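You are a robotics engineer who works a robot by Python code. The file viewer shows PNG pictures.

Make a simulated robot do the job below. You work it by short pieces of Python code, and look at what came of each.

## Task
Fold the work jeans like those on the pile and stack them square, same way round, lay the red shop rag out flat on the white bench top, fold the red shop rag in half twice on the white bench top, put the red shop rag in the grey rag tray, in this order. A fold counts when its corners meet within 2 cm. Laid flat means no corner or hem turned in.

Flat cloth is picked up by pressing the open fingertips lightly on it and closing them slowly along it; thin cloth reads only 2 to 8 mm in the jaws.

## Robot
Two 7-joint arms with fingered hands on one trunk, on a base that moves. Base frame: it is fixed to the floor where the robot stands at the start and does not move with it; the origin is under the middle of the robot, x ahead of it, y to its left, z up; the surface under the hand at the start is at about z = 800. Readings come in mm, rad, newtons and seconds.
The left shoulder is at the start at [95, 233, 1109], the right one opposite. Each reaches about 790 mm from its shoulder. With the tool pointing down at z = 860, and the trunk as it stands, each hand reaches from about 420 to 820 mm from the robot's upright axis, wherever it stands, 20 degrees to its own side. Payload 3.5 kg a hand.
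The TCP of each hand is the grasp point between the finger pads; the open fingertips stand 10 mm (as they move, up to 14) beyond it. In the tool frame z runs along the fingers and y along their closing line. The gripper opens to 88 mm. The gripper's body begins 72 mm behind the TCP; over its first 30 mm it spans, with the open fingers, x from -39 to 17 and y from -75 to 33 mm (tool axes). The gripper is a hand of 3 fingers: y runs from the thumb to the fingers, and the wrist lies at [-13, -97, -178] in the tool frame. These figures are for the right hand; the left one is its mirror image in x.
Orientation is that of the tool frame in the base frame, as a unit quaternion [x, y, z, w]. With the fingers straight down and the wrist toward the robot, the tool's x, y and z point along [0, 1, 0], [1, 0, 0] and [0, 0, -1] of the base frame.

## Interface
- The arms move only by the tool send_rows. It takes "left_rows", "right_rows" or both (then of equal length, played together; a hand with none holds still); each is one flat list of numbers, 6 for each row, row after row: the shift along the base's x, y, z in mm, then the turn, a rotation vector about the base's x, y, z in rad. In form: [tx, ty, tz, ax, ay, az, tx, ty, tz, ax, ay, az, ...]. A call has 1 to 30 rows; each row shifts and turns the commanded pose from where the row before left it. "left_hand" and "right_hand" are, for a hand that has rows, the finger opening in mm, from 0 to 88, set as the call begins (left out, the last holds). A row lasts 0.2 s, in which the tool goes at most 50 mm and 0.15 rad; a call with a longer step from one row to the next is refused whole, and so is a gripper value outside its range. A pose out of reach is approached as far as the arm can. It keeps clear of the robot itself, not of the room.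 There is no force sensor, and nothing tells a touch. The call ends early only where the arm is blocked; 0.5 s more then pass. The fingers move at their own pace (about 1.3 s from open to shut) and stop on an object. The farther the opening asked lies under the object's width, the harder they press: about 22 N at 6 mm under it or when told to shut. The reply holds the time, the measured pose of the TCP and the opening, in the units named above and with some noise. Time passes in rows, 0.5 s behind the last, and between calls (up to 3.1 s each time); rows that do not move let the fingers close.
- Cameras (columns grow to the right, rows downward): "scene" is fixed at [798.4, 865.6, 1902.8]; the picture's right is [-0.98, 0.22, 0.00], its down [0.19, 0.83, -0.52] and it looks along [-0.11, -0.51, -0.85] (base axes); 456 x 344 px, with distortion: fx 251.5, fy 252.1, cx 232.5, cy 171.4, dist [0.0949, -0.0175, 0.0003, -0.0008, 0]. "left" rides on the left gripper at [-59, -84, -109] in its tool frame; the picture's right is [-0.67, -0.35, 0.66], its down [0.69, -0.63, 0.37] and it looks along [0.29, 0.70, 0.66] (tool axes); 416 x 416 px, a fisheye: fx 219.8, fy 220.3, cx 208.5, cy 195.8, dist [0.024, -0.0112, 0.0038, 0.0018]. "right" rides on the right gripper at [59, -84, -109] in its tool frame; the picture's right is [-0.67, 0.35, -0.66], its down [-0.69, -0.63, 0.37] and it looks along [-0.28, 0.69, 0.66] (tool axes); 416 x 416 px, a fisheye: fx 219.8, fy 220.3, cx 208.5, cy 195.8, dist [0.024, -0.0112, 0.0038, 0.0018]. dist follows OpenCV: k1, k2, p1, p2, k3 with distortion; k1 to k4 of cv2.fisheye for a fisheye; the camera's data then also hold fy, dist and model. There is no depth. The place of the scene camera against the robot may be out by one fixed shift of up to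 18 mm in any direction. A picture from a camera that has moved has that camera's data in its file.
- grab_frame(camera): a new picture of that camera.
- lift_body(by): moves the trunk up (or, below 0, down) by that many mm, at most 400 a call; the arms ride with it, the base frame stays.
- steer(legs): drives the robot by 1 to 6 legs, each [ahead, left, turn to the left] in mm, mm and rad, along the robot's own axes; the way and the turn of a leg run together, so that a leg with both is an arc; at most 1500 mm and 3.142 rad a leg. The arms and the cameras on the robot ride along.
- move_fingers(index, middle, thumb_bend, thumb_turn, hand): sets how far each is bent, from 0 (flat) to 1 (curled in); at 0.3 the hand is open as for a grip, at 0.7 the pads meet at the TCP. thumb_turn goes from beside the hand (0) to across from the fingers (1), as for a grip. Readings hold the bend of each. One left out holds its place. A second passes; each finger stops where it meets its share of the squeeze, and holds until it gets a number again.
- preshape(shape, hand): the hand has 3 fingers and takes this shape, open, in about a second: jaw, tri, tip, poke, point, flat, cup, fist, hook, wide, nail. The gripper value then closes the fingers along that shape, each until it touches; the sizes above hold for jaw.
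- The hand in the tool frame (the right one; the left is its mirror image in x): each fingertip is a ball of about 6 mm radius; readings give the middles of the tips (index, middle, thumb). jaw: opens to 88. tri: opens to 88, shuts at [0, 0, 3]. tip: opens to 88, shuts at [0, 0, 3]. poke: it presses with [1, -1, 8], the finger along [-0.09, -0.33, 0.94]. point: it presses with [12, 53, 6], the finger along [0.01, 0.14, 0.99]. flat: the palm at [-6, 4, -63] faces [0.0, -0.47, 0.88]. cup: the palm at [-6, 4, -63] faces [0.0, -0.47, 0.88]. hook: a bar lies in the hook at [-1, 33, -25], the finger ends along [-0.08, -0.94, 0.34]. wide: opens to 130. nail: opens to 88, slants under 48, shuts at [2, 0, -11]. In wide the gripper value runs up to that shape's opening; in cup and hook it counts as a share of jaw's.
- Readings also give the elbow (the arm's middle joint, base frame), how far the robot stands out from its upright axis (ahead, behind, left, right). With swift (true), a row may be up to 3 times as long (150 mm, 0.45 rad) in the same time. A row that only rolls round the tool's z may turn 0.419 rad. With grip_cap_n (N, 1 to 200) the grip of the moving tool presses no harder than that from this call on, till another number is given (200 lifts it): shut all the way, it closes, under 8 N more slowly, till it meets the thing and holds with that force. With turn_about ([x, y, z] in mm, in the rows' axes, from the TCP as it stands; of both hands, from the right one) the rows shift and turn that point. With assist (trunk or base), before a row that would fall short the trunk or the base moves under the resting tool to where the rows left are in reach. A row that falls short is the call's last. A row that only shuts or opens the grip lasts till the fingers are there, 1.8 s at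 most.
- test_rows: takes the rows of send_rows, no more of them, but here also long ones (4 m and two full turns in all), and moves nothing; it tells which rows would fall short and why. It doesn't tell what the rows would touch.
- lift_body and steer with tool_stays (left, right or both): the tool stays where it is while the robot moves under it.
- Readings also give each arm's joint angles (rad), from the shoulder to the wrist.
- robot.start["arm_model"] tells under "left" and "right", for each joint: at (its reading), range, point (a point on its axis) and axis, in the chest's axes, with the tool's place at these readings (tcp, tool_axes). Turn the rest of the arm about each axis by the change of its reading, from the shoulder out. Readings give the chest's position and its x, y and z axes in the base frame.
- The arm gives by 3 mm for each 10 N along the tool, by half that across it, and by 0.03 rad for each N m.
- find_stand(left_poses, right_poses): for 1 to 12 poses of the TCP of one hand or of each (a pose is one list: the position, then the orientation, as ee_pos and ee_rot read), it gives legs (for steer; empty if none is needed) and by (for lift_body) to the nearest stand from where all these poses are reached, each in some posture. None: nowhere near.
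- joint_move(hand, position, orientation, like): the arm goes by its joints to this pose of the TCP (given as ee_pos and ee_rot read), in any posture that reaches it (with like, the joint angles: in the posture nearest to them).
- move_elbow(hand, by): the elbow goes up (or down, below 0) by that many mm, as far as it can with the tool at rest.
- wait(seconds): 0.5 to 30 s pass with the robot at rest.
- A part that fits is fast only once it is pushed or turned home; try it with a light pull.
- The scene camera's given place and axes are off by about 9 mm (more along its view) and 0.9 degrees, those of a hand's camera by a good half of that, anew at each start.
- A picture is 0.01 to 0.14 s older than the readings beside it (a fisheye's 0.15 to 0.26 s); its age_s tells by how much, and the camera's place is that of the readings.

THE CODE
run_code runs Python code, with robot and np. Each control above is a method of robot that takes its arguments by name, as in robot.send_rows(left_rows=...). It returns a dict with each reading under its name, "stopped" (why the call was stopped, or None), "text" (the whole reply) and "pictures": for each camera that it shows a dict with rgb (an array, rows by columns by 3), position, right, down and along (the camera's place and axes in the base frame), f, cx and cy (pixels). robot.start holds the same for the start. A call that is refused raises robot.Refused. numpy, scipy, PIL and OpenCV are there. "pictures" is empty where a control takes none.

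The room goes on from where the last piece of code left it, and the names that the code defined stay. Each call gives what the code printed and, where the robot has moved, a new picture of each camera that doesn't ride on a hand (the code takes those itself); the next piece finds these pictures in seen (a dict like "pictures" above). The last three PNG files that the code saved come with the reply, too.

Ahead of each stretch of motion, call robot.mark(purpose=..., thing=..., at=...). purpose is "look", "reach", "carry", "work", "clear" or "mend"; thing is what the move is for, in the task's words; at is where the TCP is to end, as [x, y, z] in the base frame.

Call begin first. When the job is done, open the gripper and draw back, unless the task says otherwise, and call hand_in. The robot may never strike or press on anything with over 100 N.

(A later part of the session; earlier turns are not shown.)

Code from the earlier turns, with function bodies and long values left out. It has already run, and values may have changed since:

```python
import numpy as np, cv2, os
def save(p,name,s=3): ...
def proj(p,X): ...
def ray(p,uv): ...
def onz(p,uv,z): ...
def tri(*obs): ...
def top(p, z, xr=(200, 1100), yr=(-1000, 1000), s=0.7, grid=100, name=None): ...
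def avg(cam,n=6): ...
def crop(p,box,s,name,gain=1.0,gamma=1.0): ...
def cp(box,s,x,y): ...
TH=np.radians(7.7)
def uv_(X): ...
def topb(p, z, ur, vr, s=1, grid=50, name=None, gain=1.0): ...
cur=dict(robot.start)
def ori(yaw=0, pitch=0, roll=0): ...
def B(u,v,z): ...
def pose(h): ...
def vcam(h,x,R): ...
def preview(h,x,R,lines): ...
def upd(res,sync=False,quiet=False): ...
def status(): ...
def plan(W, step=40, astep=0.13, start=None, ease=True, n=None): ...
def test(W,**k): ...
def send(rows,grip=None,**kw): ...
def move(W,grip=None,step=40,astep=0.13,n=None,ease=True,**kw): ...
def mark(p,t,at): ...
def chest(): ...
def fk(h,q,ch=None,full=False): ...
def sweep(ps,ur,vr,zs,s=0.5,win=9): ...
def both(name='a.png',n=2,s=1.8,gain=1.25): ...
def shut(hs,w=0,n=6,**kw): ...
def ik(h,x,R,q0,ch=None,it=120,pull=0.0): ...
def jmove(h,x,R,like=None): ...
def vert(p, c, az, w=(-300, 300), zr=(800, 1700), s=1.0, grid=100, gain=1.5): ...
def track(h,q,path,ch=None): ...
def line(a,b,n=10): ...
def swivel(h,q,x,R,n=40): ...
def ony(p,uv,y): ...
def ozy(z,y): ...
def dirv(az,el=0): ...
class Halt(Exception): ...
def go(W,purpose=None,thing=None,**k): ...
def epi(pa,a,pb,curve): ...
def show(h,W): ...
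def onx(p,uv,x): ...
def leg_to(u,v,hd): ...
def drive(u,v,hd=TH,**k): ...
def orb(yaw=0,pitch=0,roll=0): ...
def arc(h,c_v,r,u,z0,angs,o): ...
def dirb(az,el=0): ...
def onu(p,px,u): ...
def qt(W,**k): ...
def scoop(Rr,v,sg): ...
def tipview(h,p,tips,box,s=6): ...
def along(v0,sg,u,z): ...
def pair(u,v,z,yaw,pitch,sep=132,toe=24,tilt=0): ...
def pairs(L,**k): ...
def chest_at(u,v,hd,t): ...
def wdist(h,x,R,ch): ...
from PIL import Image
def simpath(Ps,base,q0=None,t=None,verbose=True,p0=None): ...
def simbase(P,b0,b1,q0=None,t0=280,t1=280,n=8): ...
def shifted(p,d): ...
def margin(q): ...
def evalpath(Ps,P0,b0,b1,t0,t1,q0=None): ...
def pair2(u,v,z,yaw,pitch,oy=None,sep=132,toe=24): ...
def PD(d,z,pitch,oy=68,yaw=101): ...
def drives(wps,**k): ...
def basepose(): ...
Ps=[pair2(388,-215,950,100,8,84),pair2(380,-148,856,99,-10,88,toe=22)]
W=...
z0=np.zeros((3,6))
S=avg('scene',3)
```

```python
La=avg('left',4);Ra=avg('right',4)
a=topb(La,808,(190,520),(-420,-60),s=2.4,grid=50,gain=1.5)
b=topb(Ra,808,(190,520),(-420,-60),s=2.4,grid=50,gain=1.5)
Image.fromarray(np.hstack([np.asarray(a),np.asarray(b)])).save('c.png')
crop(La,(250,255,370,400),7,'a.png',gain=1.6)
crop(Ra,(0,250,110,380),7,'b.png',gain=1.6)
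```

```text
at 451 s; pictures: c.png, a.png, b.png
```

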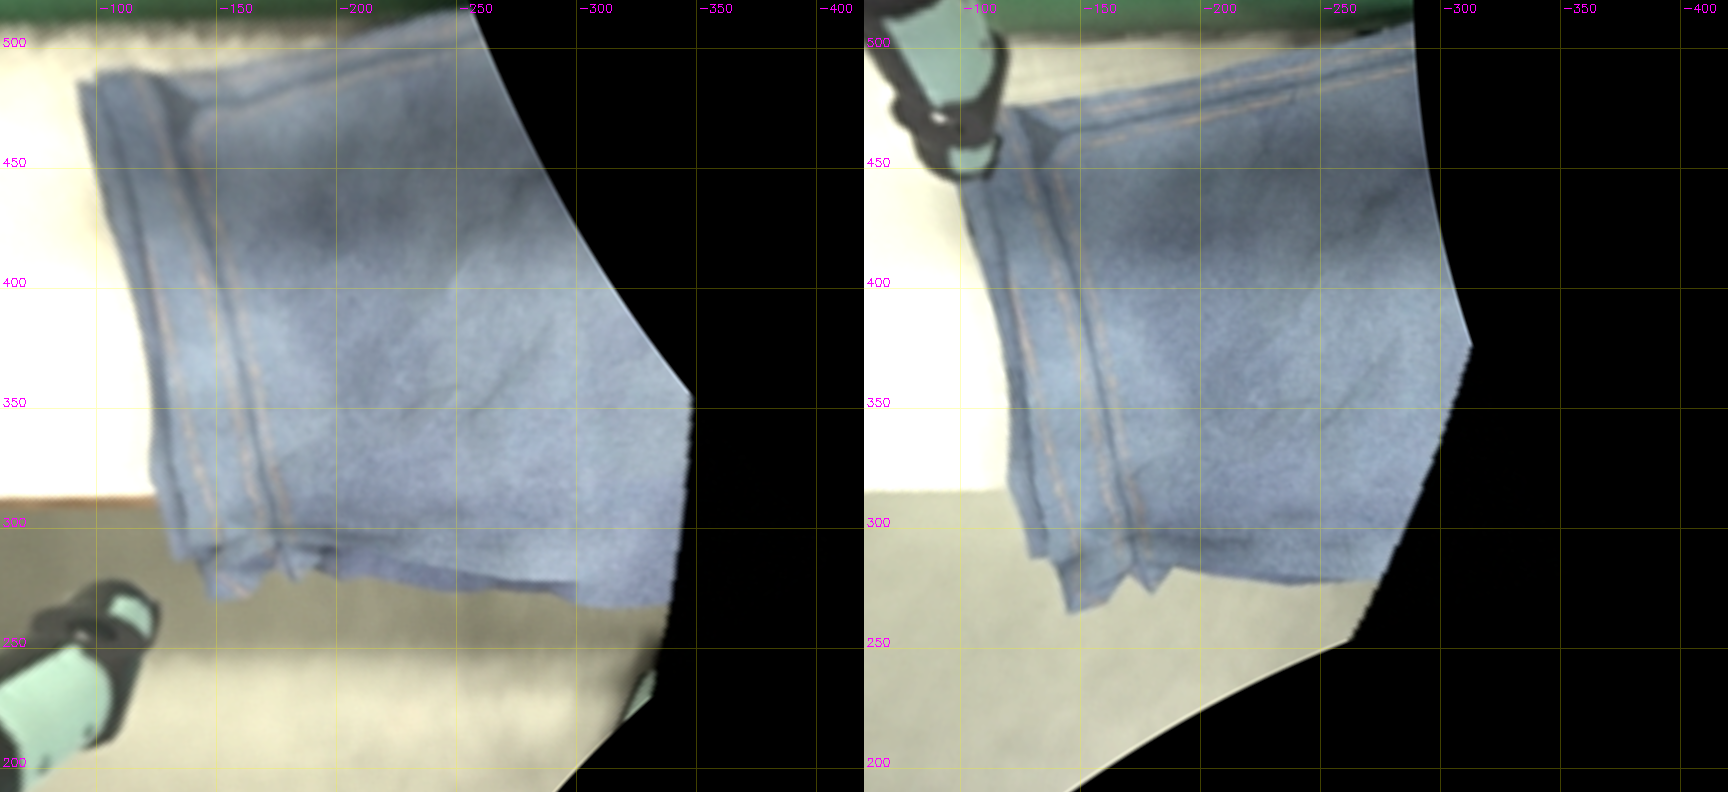

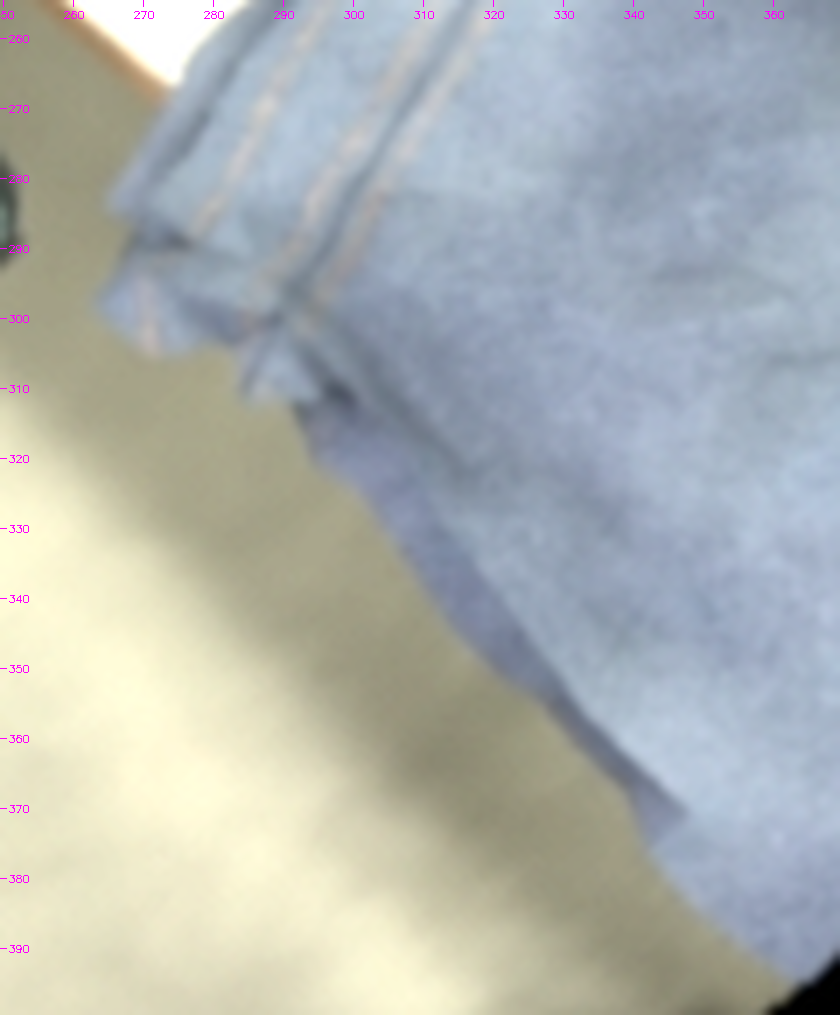

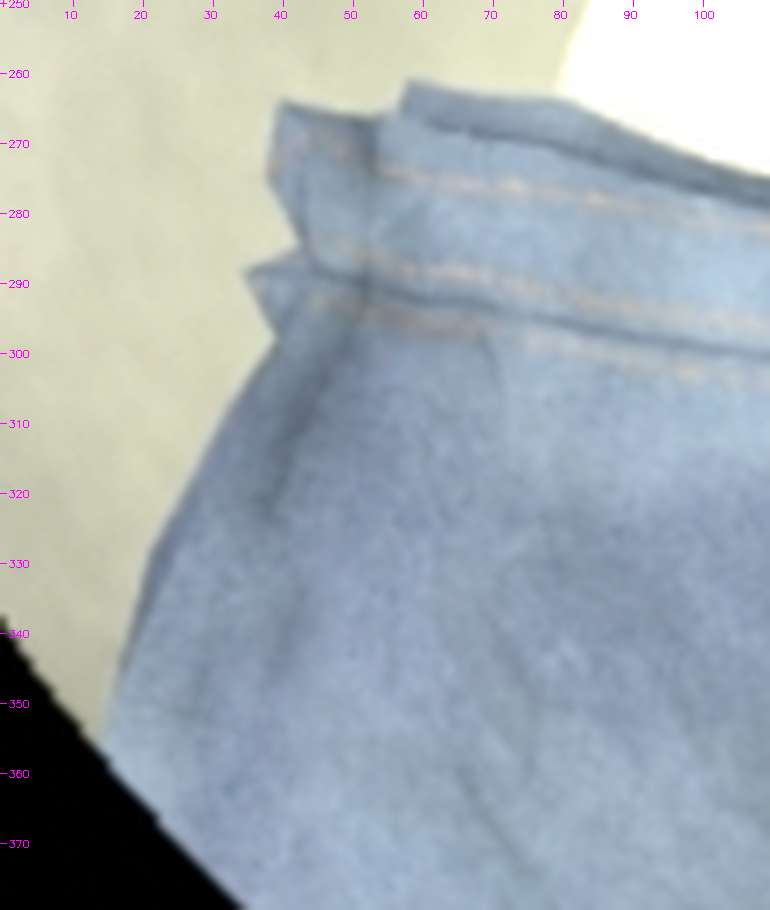

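```python
mark('reach','work jeans',B(180,-190,850))
drives([(-230,-360,8)])
status()
W={'left':[(B(300,-240,960),orb(10,25)),(B(175,-175,860),orb(8,52))],'right':[(B(340,-520,970),orb(10,25)),(B(160,-530,860),orb(8,52))]}
print(qt(W));simpath([{h:W[h][i] for h in W} for i in range(2)],basepose(),t=cur['chest position'][2]-1099)
```

```text
base at [-225. -359.] hd 7.4 []
left [ 387.3 -293.4  997.6] bench [ 344.5 -342.6  997.6] w 54.9 err [0. 0. 0.] 0.0 elbow [112.9, -43.9, 1055.1] q [ 1.34  0.4  -0.84  1.69  1.15 -1.93  2.14]
right [ 504.  -403.8  999.3] bench [ 445.4 -467.7  999.3] w 56.4 err [0. 0. 0.] 0.0 elbow [232.1, -710.9, 1083.9] q [ 1.18  0.95 -0.66  1.46  1.6  -1.25  0.91]
t 454.0 base [-174.8, -386.2, 0.263] trunk [-215.0, 240.0] chest [-153.6, -383.0, 1138.0]
every row is in reach
left [ 300. -240.  960.] [ 1.2   0.64 -1.04  2.06  0.87 -2.08  2.11] 0 0.0 wd 350 elb [  68.   19. 1032.]
left [ 175. -175.  860.] [ 0.82  0.85 -1.59  2.27 -0.15 -2.15  2.5 ] 0 0.0 wd 311 elb [-34.  87. 968.]
right [ 340. -520.  970.] [ 0.79  1.19 -0.64  2.23  0.79 -1.4   1.57] 0 0.0 wd 307 elb [  56. -817. 1055.]
right [ 160. -530.  860.] [-0.02  1.03 -0.92  2.43 -0.83 -1.37  2.09] 0 0.0 wd 274 elb [-122. -837.  956.]
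at 454 s; pictures: scene
```

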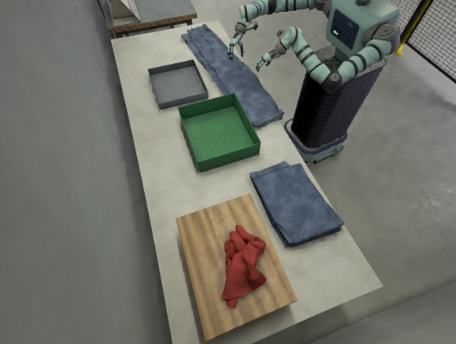

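```python
La=avg('left',2);Ra=avg('right',2);S=avg('scene',4)
Ltop,Rtop,Sflat=La,Ra,S
topb(S,806,(200,700),(-1250,-50),s=1.2,name='c.png',gain=1.5)
drives([(-335,-365,7.4)])
W={'left':[(B(205,-240,950),orb(10,25)),(B(180,-180,865),orb(8,52))],'right':[(B(250,-510,960),orb(10,25)),(B(165,-530,865),orb(8,52))]}
simpath([{h:W[h][i] for h in W} for i in range(2)],basepose(),t=cur['chest position'][2]-1099)
go(W,'reach','work jeans',grip={'left':70,'right':70})
status()
La,Ra=both('a.png',3,gain=1.3)
```

```text
base at [-338. -369.] hd 7.3 []
left [ 205. -240.  950.] [ 1.19  0.66 -1.05  2.    0.8  -1.96  2.04] 0 0.0 wd 365 elb [ -47.   14. 1032.]
left [ 180. -180.  865.] [ 0.95  0.8  -1.41  1.98 -0.14 -1.75  2.36] 0 0.0 wd 378 elb [-110.   62.  987.]
right [ 250. -510.  960.] [ 0.85  1.09 -0.69  2.13  0.75 -1.4   1.53] 0 0.0 wd 333 elb [ -38. -804. 1039.]
right [ 165. -530.  865.] [ 0.27  0.97 -0.8   2.2  -0.57 -1.2   1.99] 0 0.0 wd 325 elb [-162. -822.  944.]
left [ 202.7 -153.6  865.8] bench [ 180.3 -179.4  865.8] w 68.8 err [0.2 0.7 0.8] 0.004 elbow [-115.8, 49.6, 986.2] q [ 0.94  0.8  -1.41  2.   -0.13 -1.78  2.37]
right [ 233.4 -502.7  864. ] bench [ 163.9 -529.4  864. ] w 70.6 err [-1.1  0.4 -1. ] 0.001 elbow [-50.7, -838.3, 945.8] q [ 0.25  0.98 -0.8   2.21 -0.59 -1.2   2.  ]
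t 458.8 base [-285.9, -410.5, 0.262] trunk [-215.0, 240.0] chest [-262.7, -402.8, 1137.7]
at 459 s; pictures: scene, c.png, a.png
```

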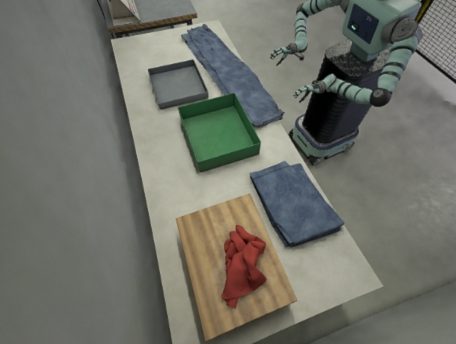

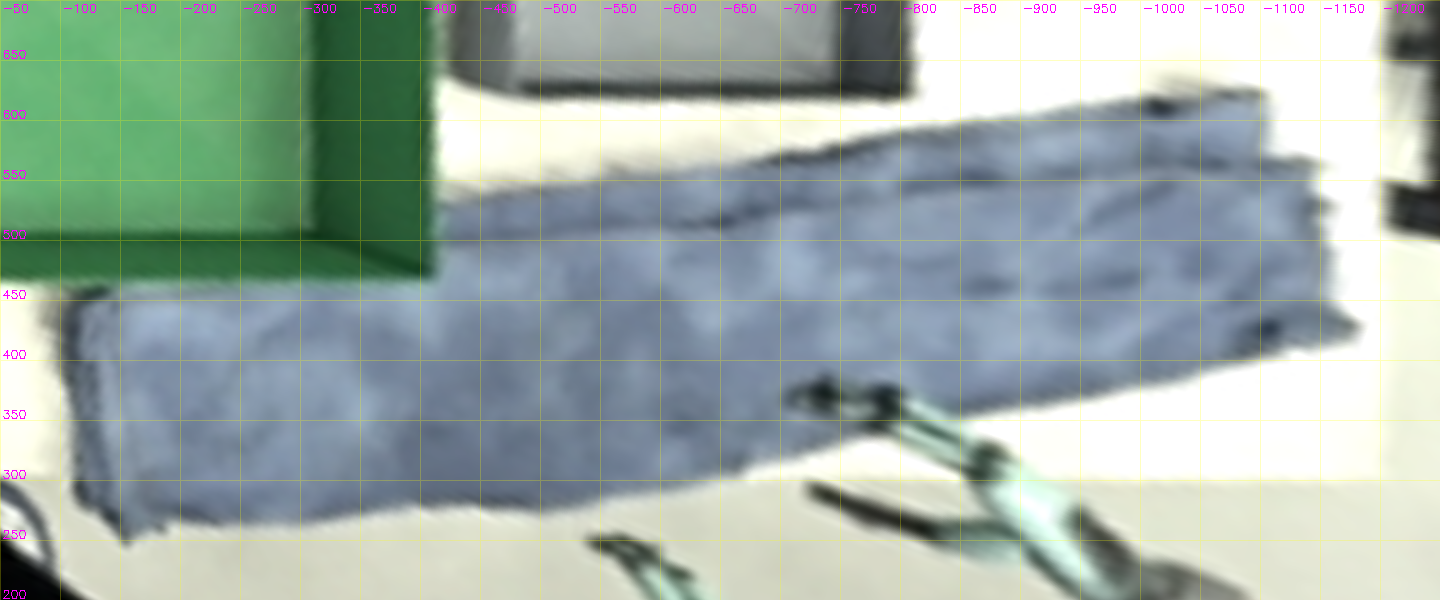

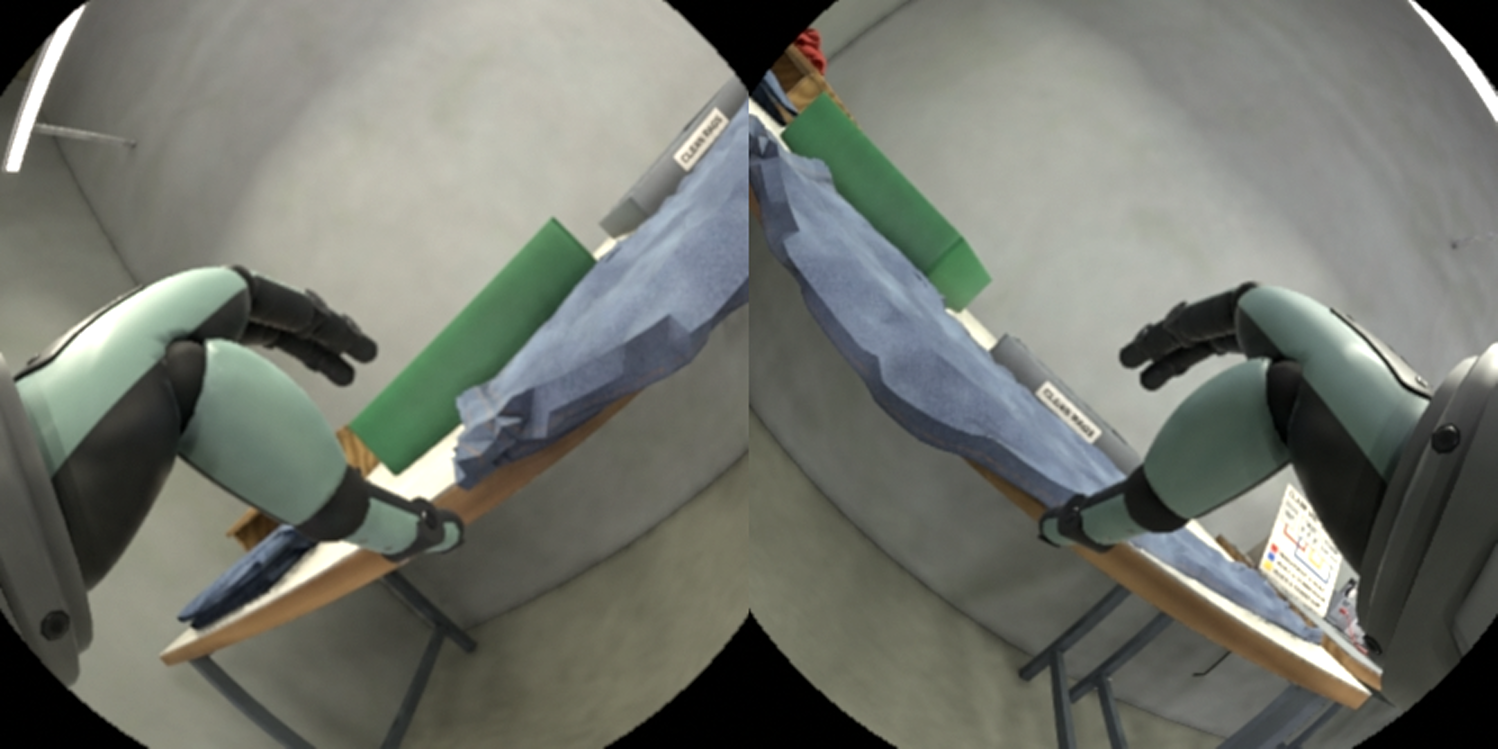

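```python
azb=np.degrees(TH)
a=vert(La,B(275,-280,0)[:2],azb,w=(-200,200),zr=(730,890),s=3.6,grid=20,gain=1.7)
b=vert(Ra,B(275,-480,0)[:2],azb,w=(-200,200),zr=(730,890),s=3.6,grid=20,gain=1.7)
Image.fromarray(np.vstack([a,b])).save('c.png')
crop(La,(240,195,330,285),10,'a.png',gain=1.7)
print(uv_(La['position']).round(),uv_(Ra['position']).round())
```

```text
[  54. -258.  866.] [  20. -491.  866.]
at 459 s; pictures: c.png, a.png
```

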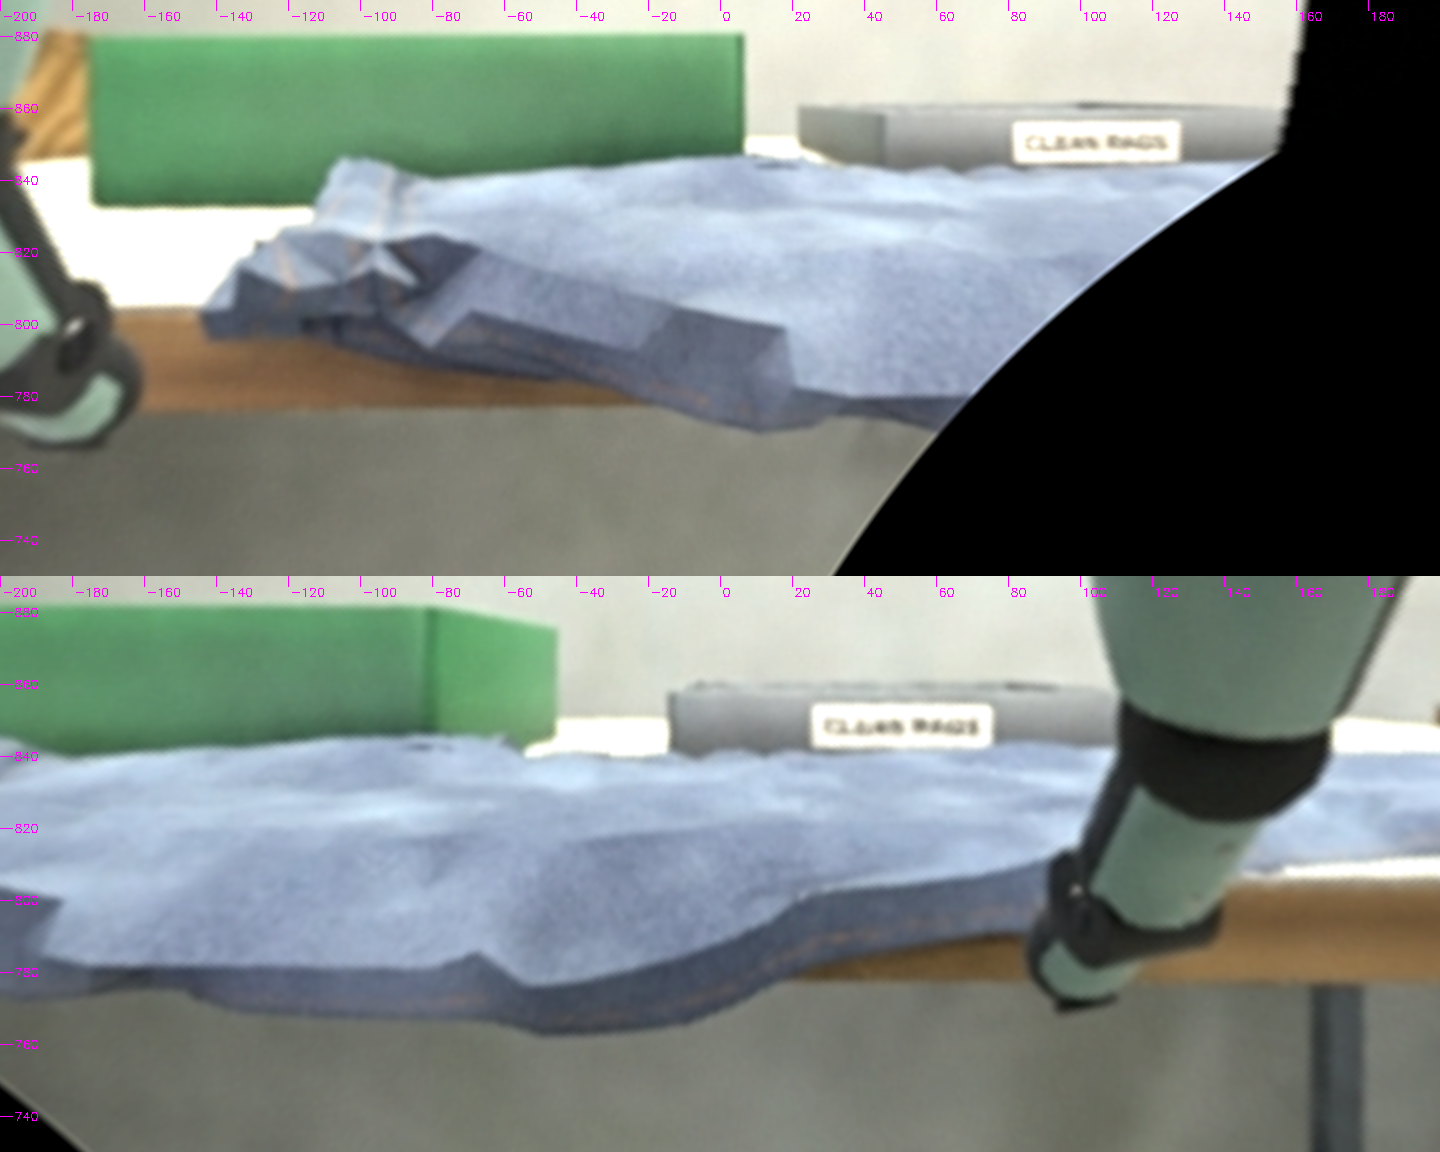

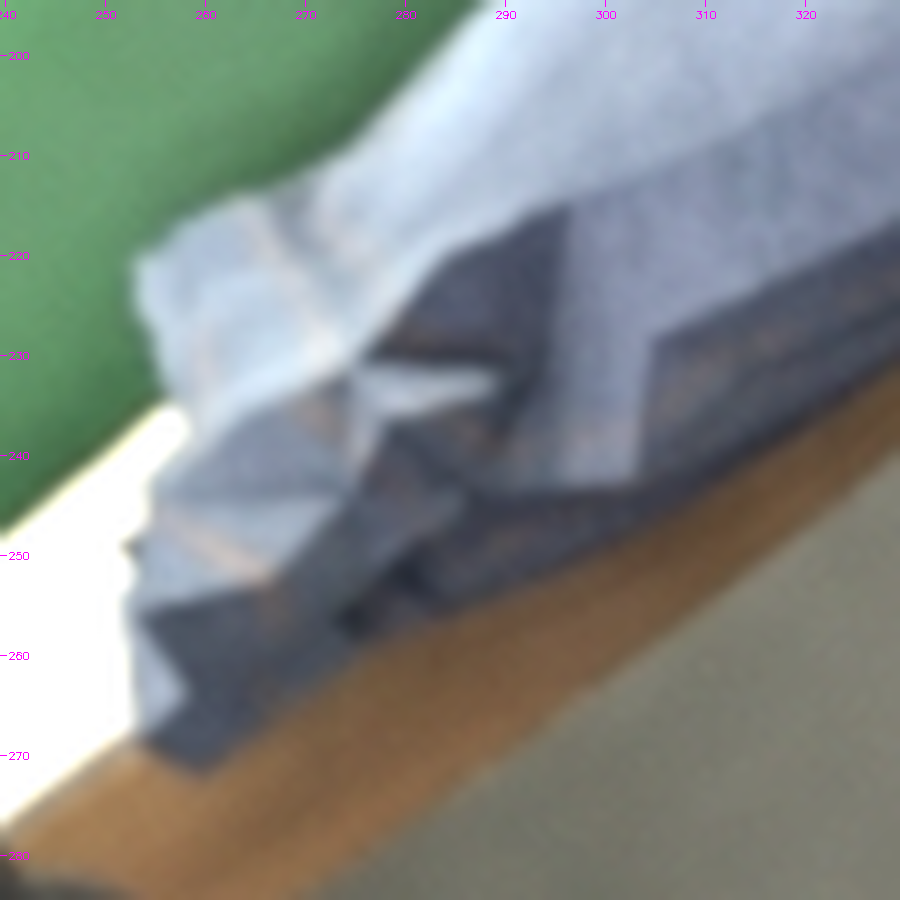

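```python
mark('reach','work jeans',B(290,-290,790))
upd(robot.lift_body(by=-75),sync=True)
O80=orb(9,80)
W={'left':[(B(205,-260,785),orb(9,72)),(B(240,-296,782),O80)],'right':[(B(205,-520,787),orb(9,72)),(B(245,-516,785),O80)]}
go(W,step=25)
status()
La,Ra=both('a.png',3,gain=1.5)
```

```text
left [ 276.2 -260.6  780. ] bench [ 238.8 -295.3  780. ] w 68.8 err [-1.3  0.6 -2. ] 0.007 elbow [-146.9, -141.7, 764.1] q [ 0.56  0.06 -0.76  1.34 -1.61 -1.22  2.3 ]
right [ 311.5 -477.7  783. ] bench [ 244.7 -515.1  783. ] w 70.6 err [-0.4  0.8 -2. ] 0.004 elbow [-70.1, -740.0, 776.4] q [ 0.24  0.54 -0.47  1.74 -1.76 -0.9   2.57]
t 462.7 base [-285.9, -410.5, 0.262] trunk [-140.0, 315.0] chest [-232.1, -394.5, 1055.5]
at 463 s; pictures: scene, a.png
```

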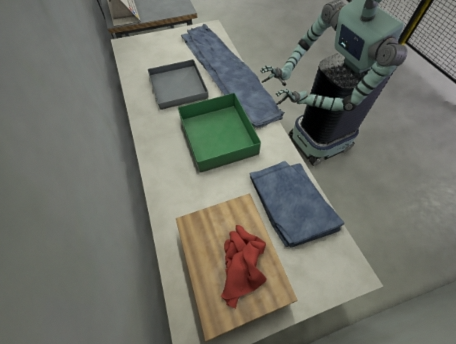

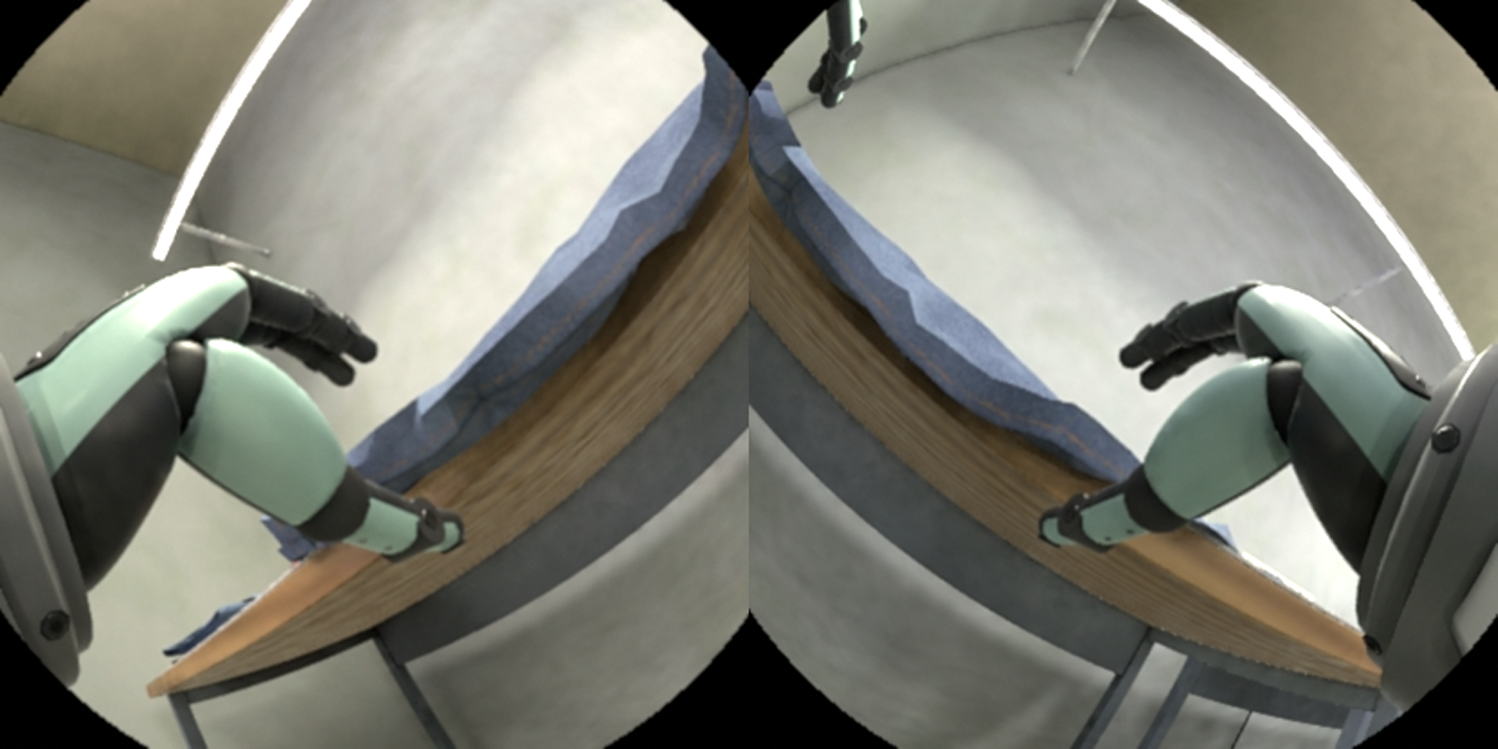

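```python
crop(La,(190,60,416,300),5,'a.png',gain=2.6)
crop(Ra,(0,60,226,300),5,'b.png',gain=2.6)
a=vert(La,B(280,-330,0)[:2],azb,w=(-150,150),zr=(740,830),s=4.6,grid=10,gain=2.6)
b=vert(Ra,B(280,-470,0)[:2],azb,w=(-150,150),zr=(740,830),s=4.6,grid=10,gain=2.6)
Image.fromarray(np.vstack([a,b])).save('c.png')
print(uv_(La['position']).round(),uv_(Ra['position']).round())
```

```text
[ 129. -373.  716.] [ 115. -477.  720.]
at 463 s; pictures: a.png, b.png, c.png
```

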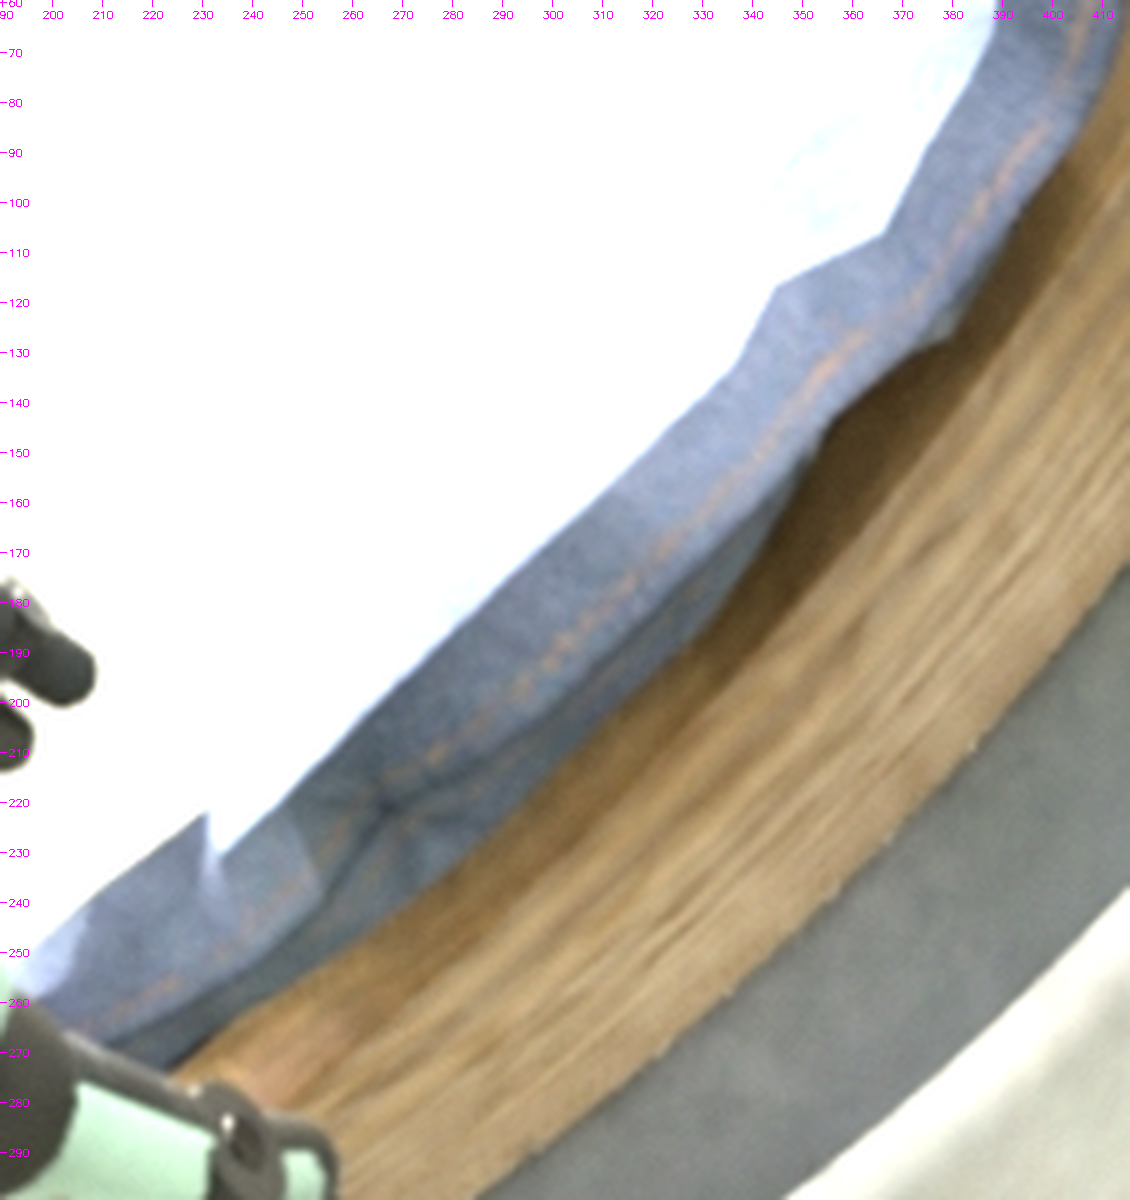

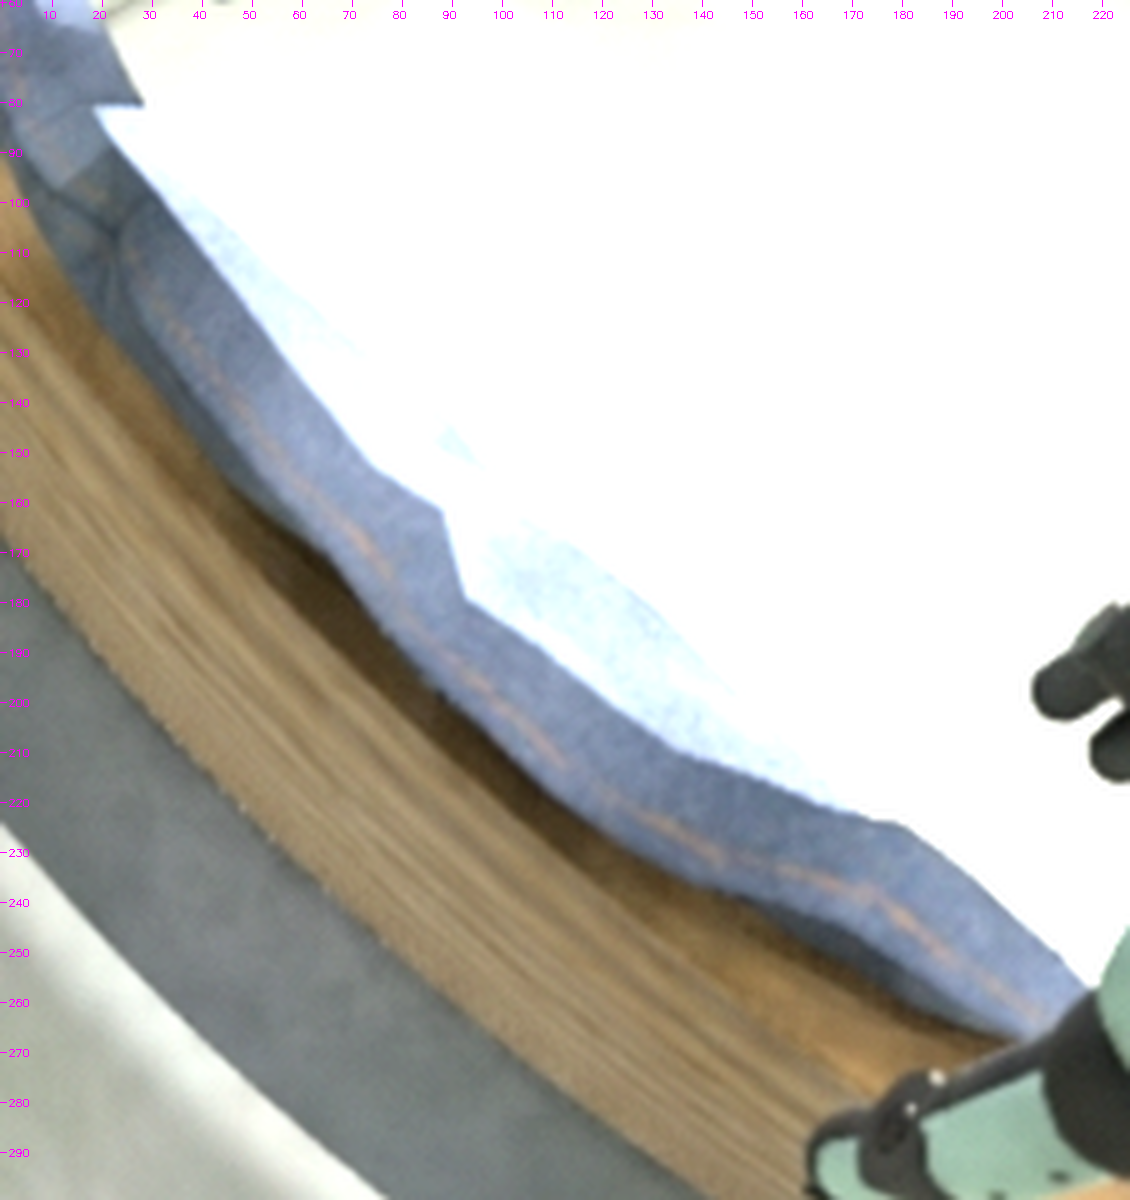

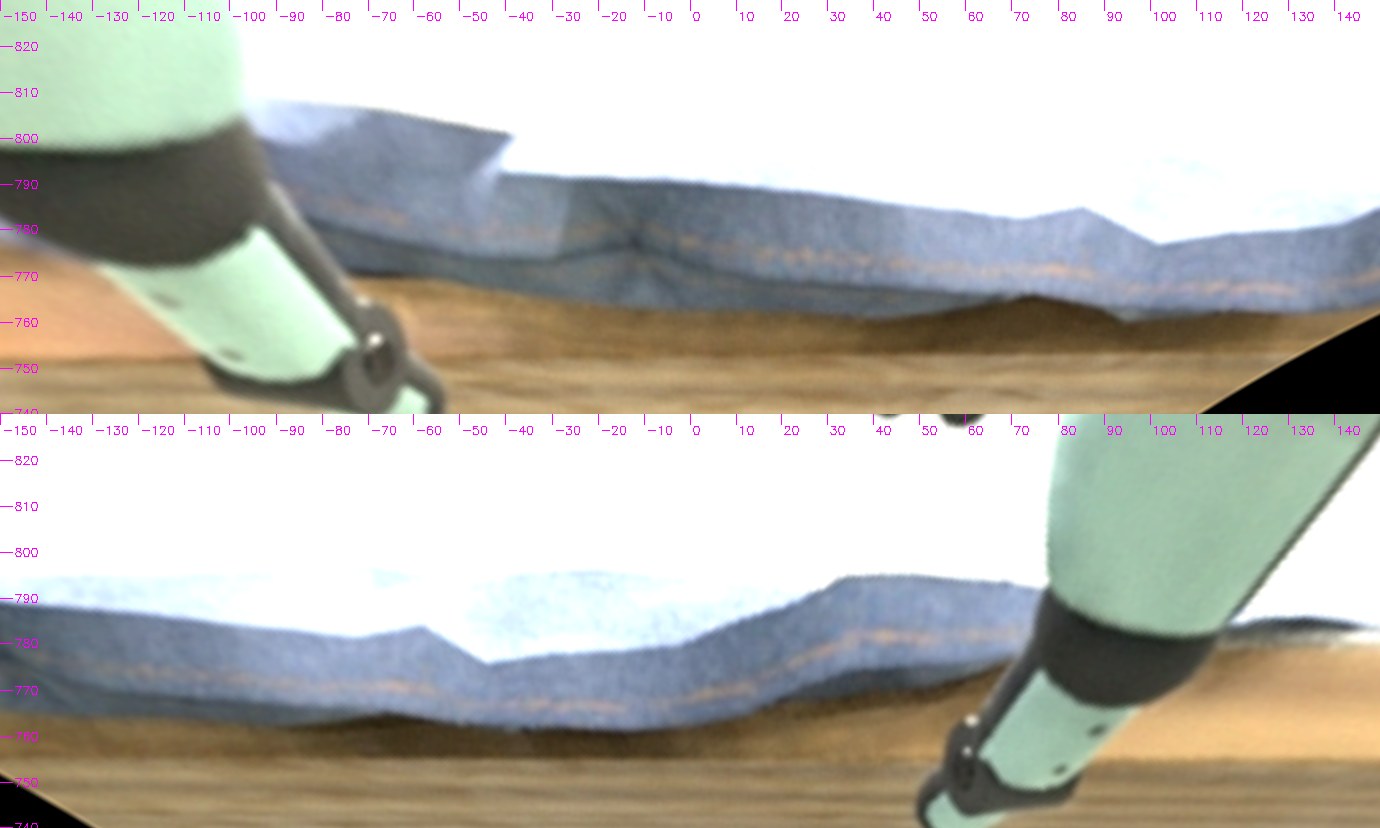

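```python
for nm,a,b in [('star',(267,221),(22,106)),('notch',(231,222),(28,80)),('peak',(345,117),(88,162)),('peak2',(366,106),(93,179))]:
    X,e=tri((La,a),(Ra,b));print(nm,uv_(X).round(1),e)
print(cur['left_fingertips'],cur['right_fingertips'])
for h,p in(('left',La),('right',Ra)):
    x,R=pose(h);print(h,[uv_(x+R.apply(t)).round() for t in cur[h+'_fingertips']],proj(p,np.array([x+R.apply(t) for t in cur[h+'_fingertips']])).round())
```

```text
star [ 284.  -316.7  778.9] [0.0, 0.0]
notch [ 281.7 -290.8  801.5] [0.1, 0.1]
peak [ 275.  -414.   782.3] [0.3, 0.3]
peak2 [ 271.4 -428.4  773.4] [0.2, 0.2]
[[-4.8, 40.6, 2.9], [9.3, 40.4, 3.2], [-0.5, -40.9, 2.0]] [[5.1, 41.6, 4.3], [-9.0, 40.1, 2.6], [0.1, -40.8, 2.4]]
left [array([ 249., -298.,  820.]), array([ 247., -284.,  819.]), array([ 234., -296.,  739.])] [[200. 196.]
 [189. 208.]
 [240. 290.]]
right [array([ 255., -508.,  823.]), array([ 256., -522.,  822.]), array([ 240., -516.,  742.])] [[214. 194.]
 [226. 206.]
 [175. 287.]]
at 463 s; pictures: none, as the robot has not moved
```

```python
def thumb_at(h,uvz,R):
    return B(*uvz)-R.apply(cur[h+'_fingertips'][2])
pl=[(270,744),(290,750),(288,772),(281,796),(279,818),(290,826)]
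pr=[(272,744),(290,750),(288,772),(282,796),(281,818),(293,826)]
W={'left':[(thumb_at('left',(u,-298,z),O80),O80) for u,z in pl],'right':[(thumb_at('right',(u,-500,z),O80),O80) for u,z in pr]}
go(W,'reach','work jeans',step=11)
status()
La,Ra=both('a.png',2,gain=1.5)
S=avg('scene',2);crop(S,(210,50,310,140),9,'b.png',gain=1.5)
```

```text
left [ 331.4 -254.9  864.2] bench [ 294.3 -297.   864.2] w 68.8 err [-0.7 -0.4 -2.4] 0.006 elbow [-99.5, -144.4, 784.9] q [ 0.72  0.04 -0.65  1.42 -1.47 -1.05  2.03]
right [ 361.  -453.1  866.7] bench [ 297.  -497.4  866.7] w 70.6 err [-0.9  1.9  0.1] 0.005 elbow [-30.4, -717.6, 782.0] q [ 0.38  0.5  -0.35  1.84 -1.52 -0.65  2.18]
t 466.6 base [-285.9, -410.5, 0.262] trunk [-140.0, 315.0] chest [-232.1, -393.8, 1054.7]
at 467 s; pictures: scene, a.png, b.png
```

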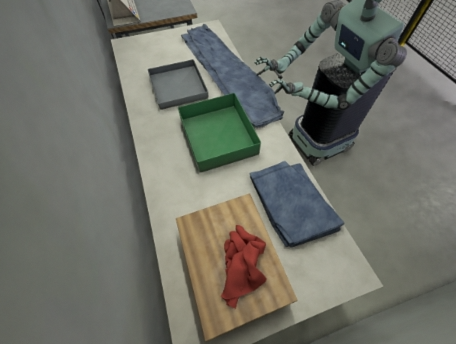

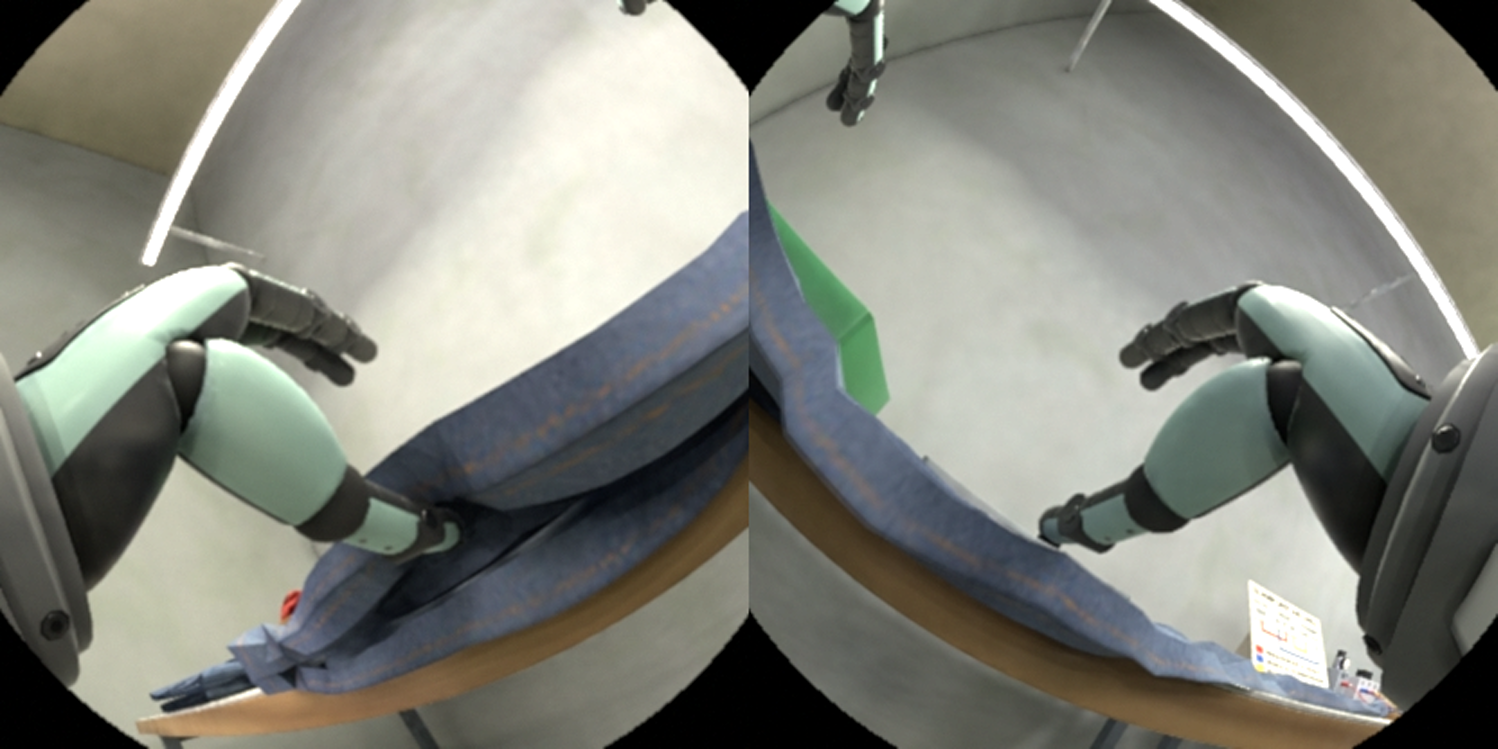

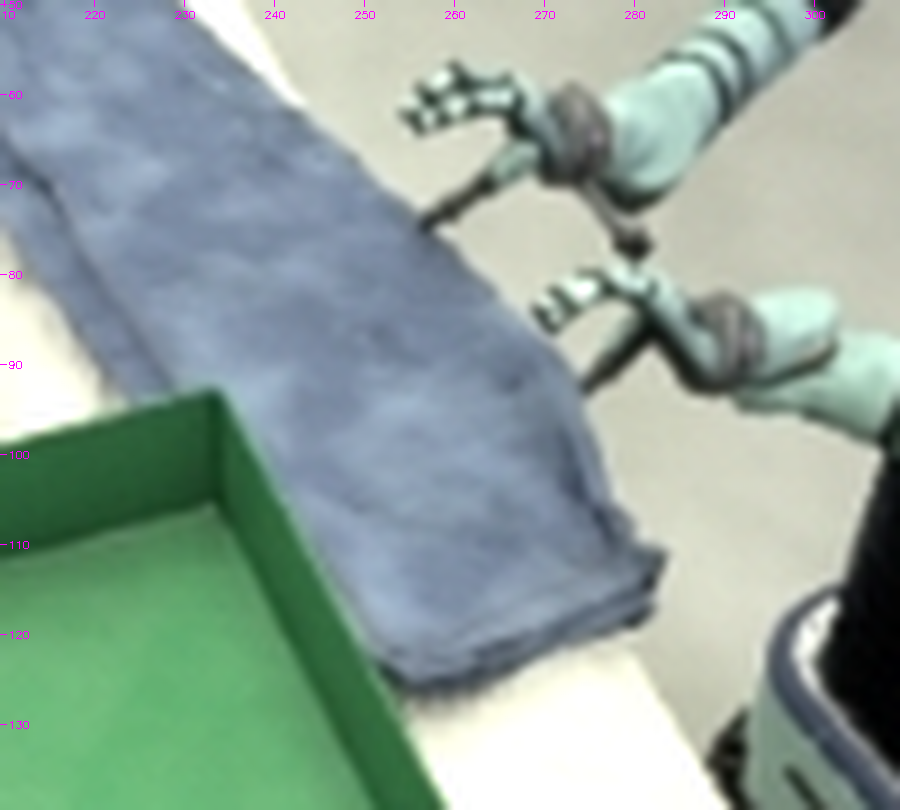

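```python
La=avg('left',3);Ra=avg('right',3)
a=vert(La,B(285,-300,0)[:2],azb,w=(-170,130),zr=(760,860),s=4.6,grid=10,gain=2.0)
b=vert(Ra,B(285,-470,0)[:2],azb,w=(-150,150),zr=(760,860),s=4.6,grid=10,gain=2.0)
Image.fromarray(np.vstack([a,b])).save('c.png')
print(uv_(La['position']).round(),uv_(Ra['position']).round())
topb(S,808,(220,600),(-700,-80),s=2,name='b.png',gain=1.5)
```

```text
[ 183. -375.  800.] [ 167. -460.  803.]
at 467 s; pictures: c.png, b.png
```

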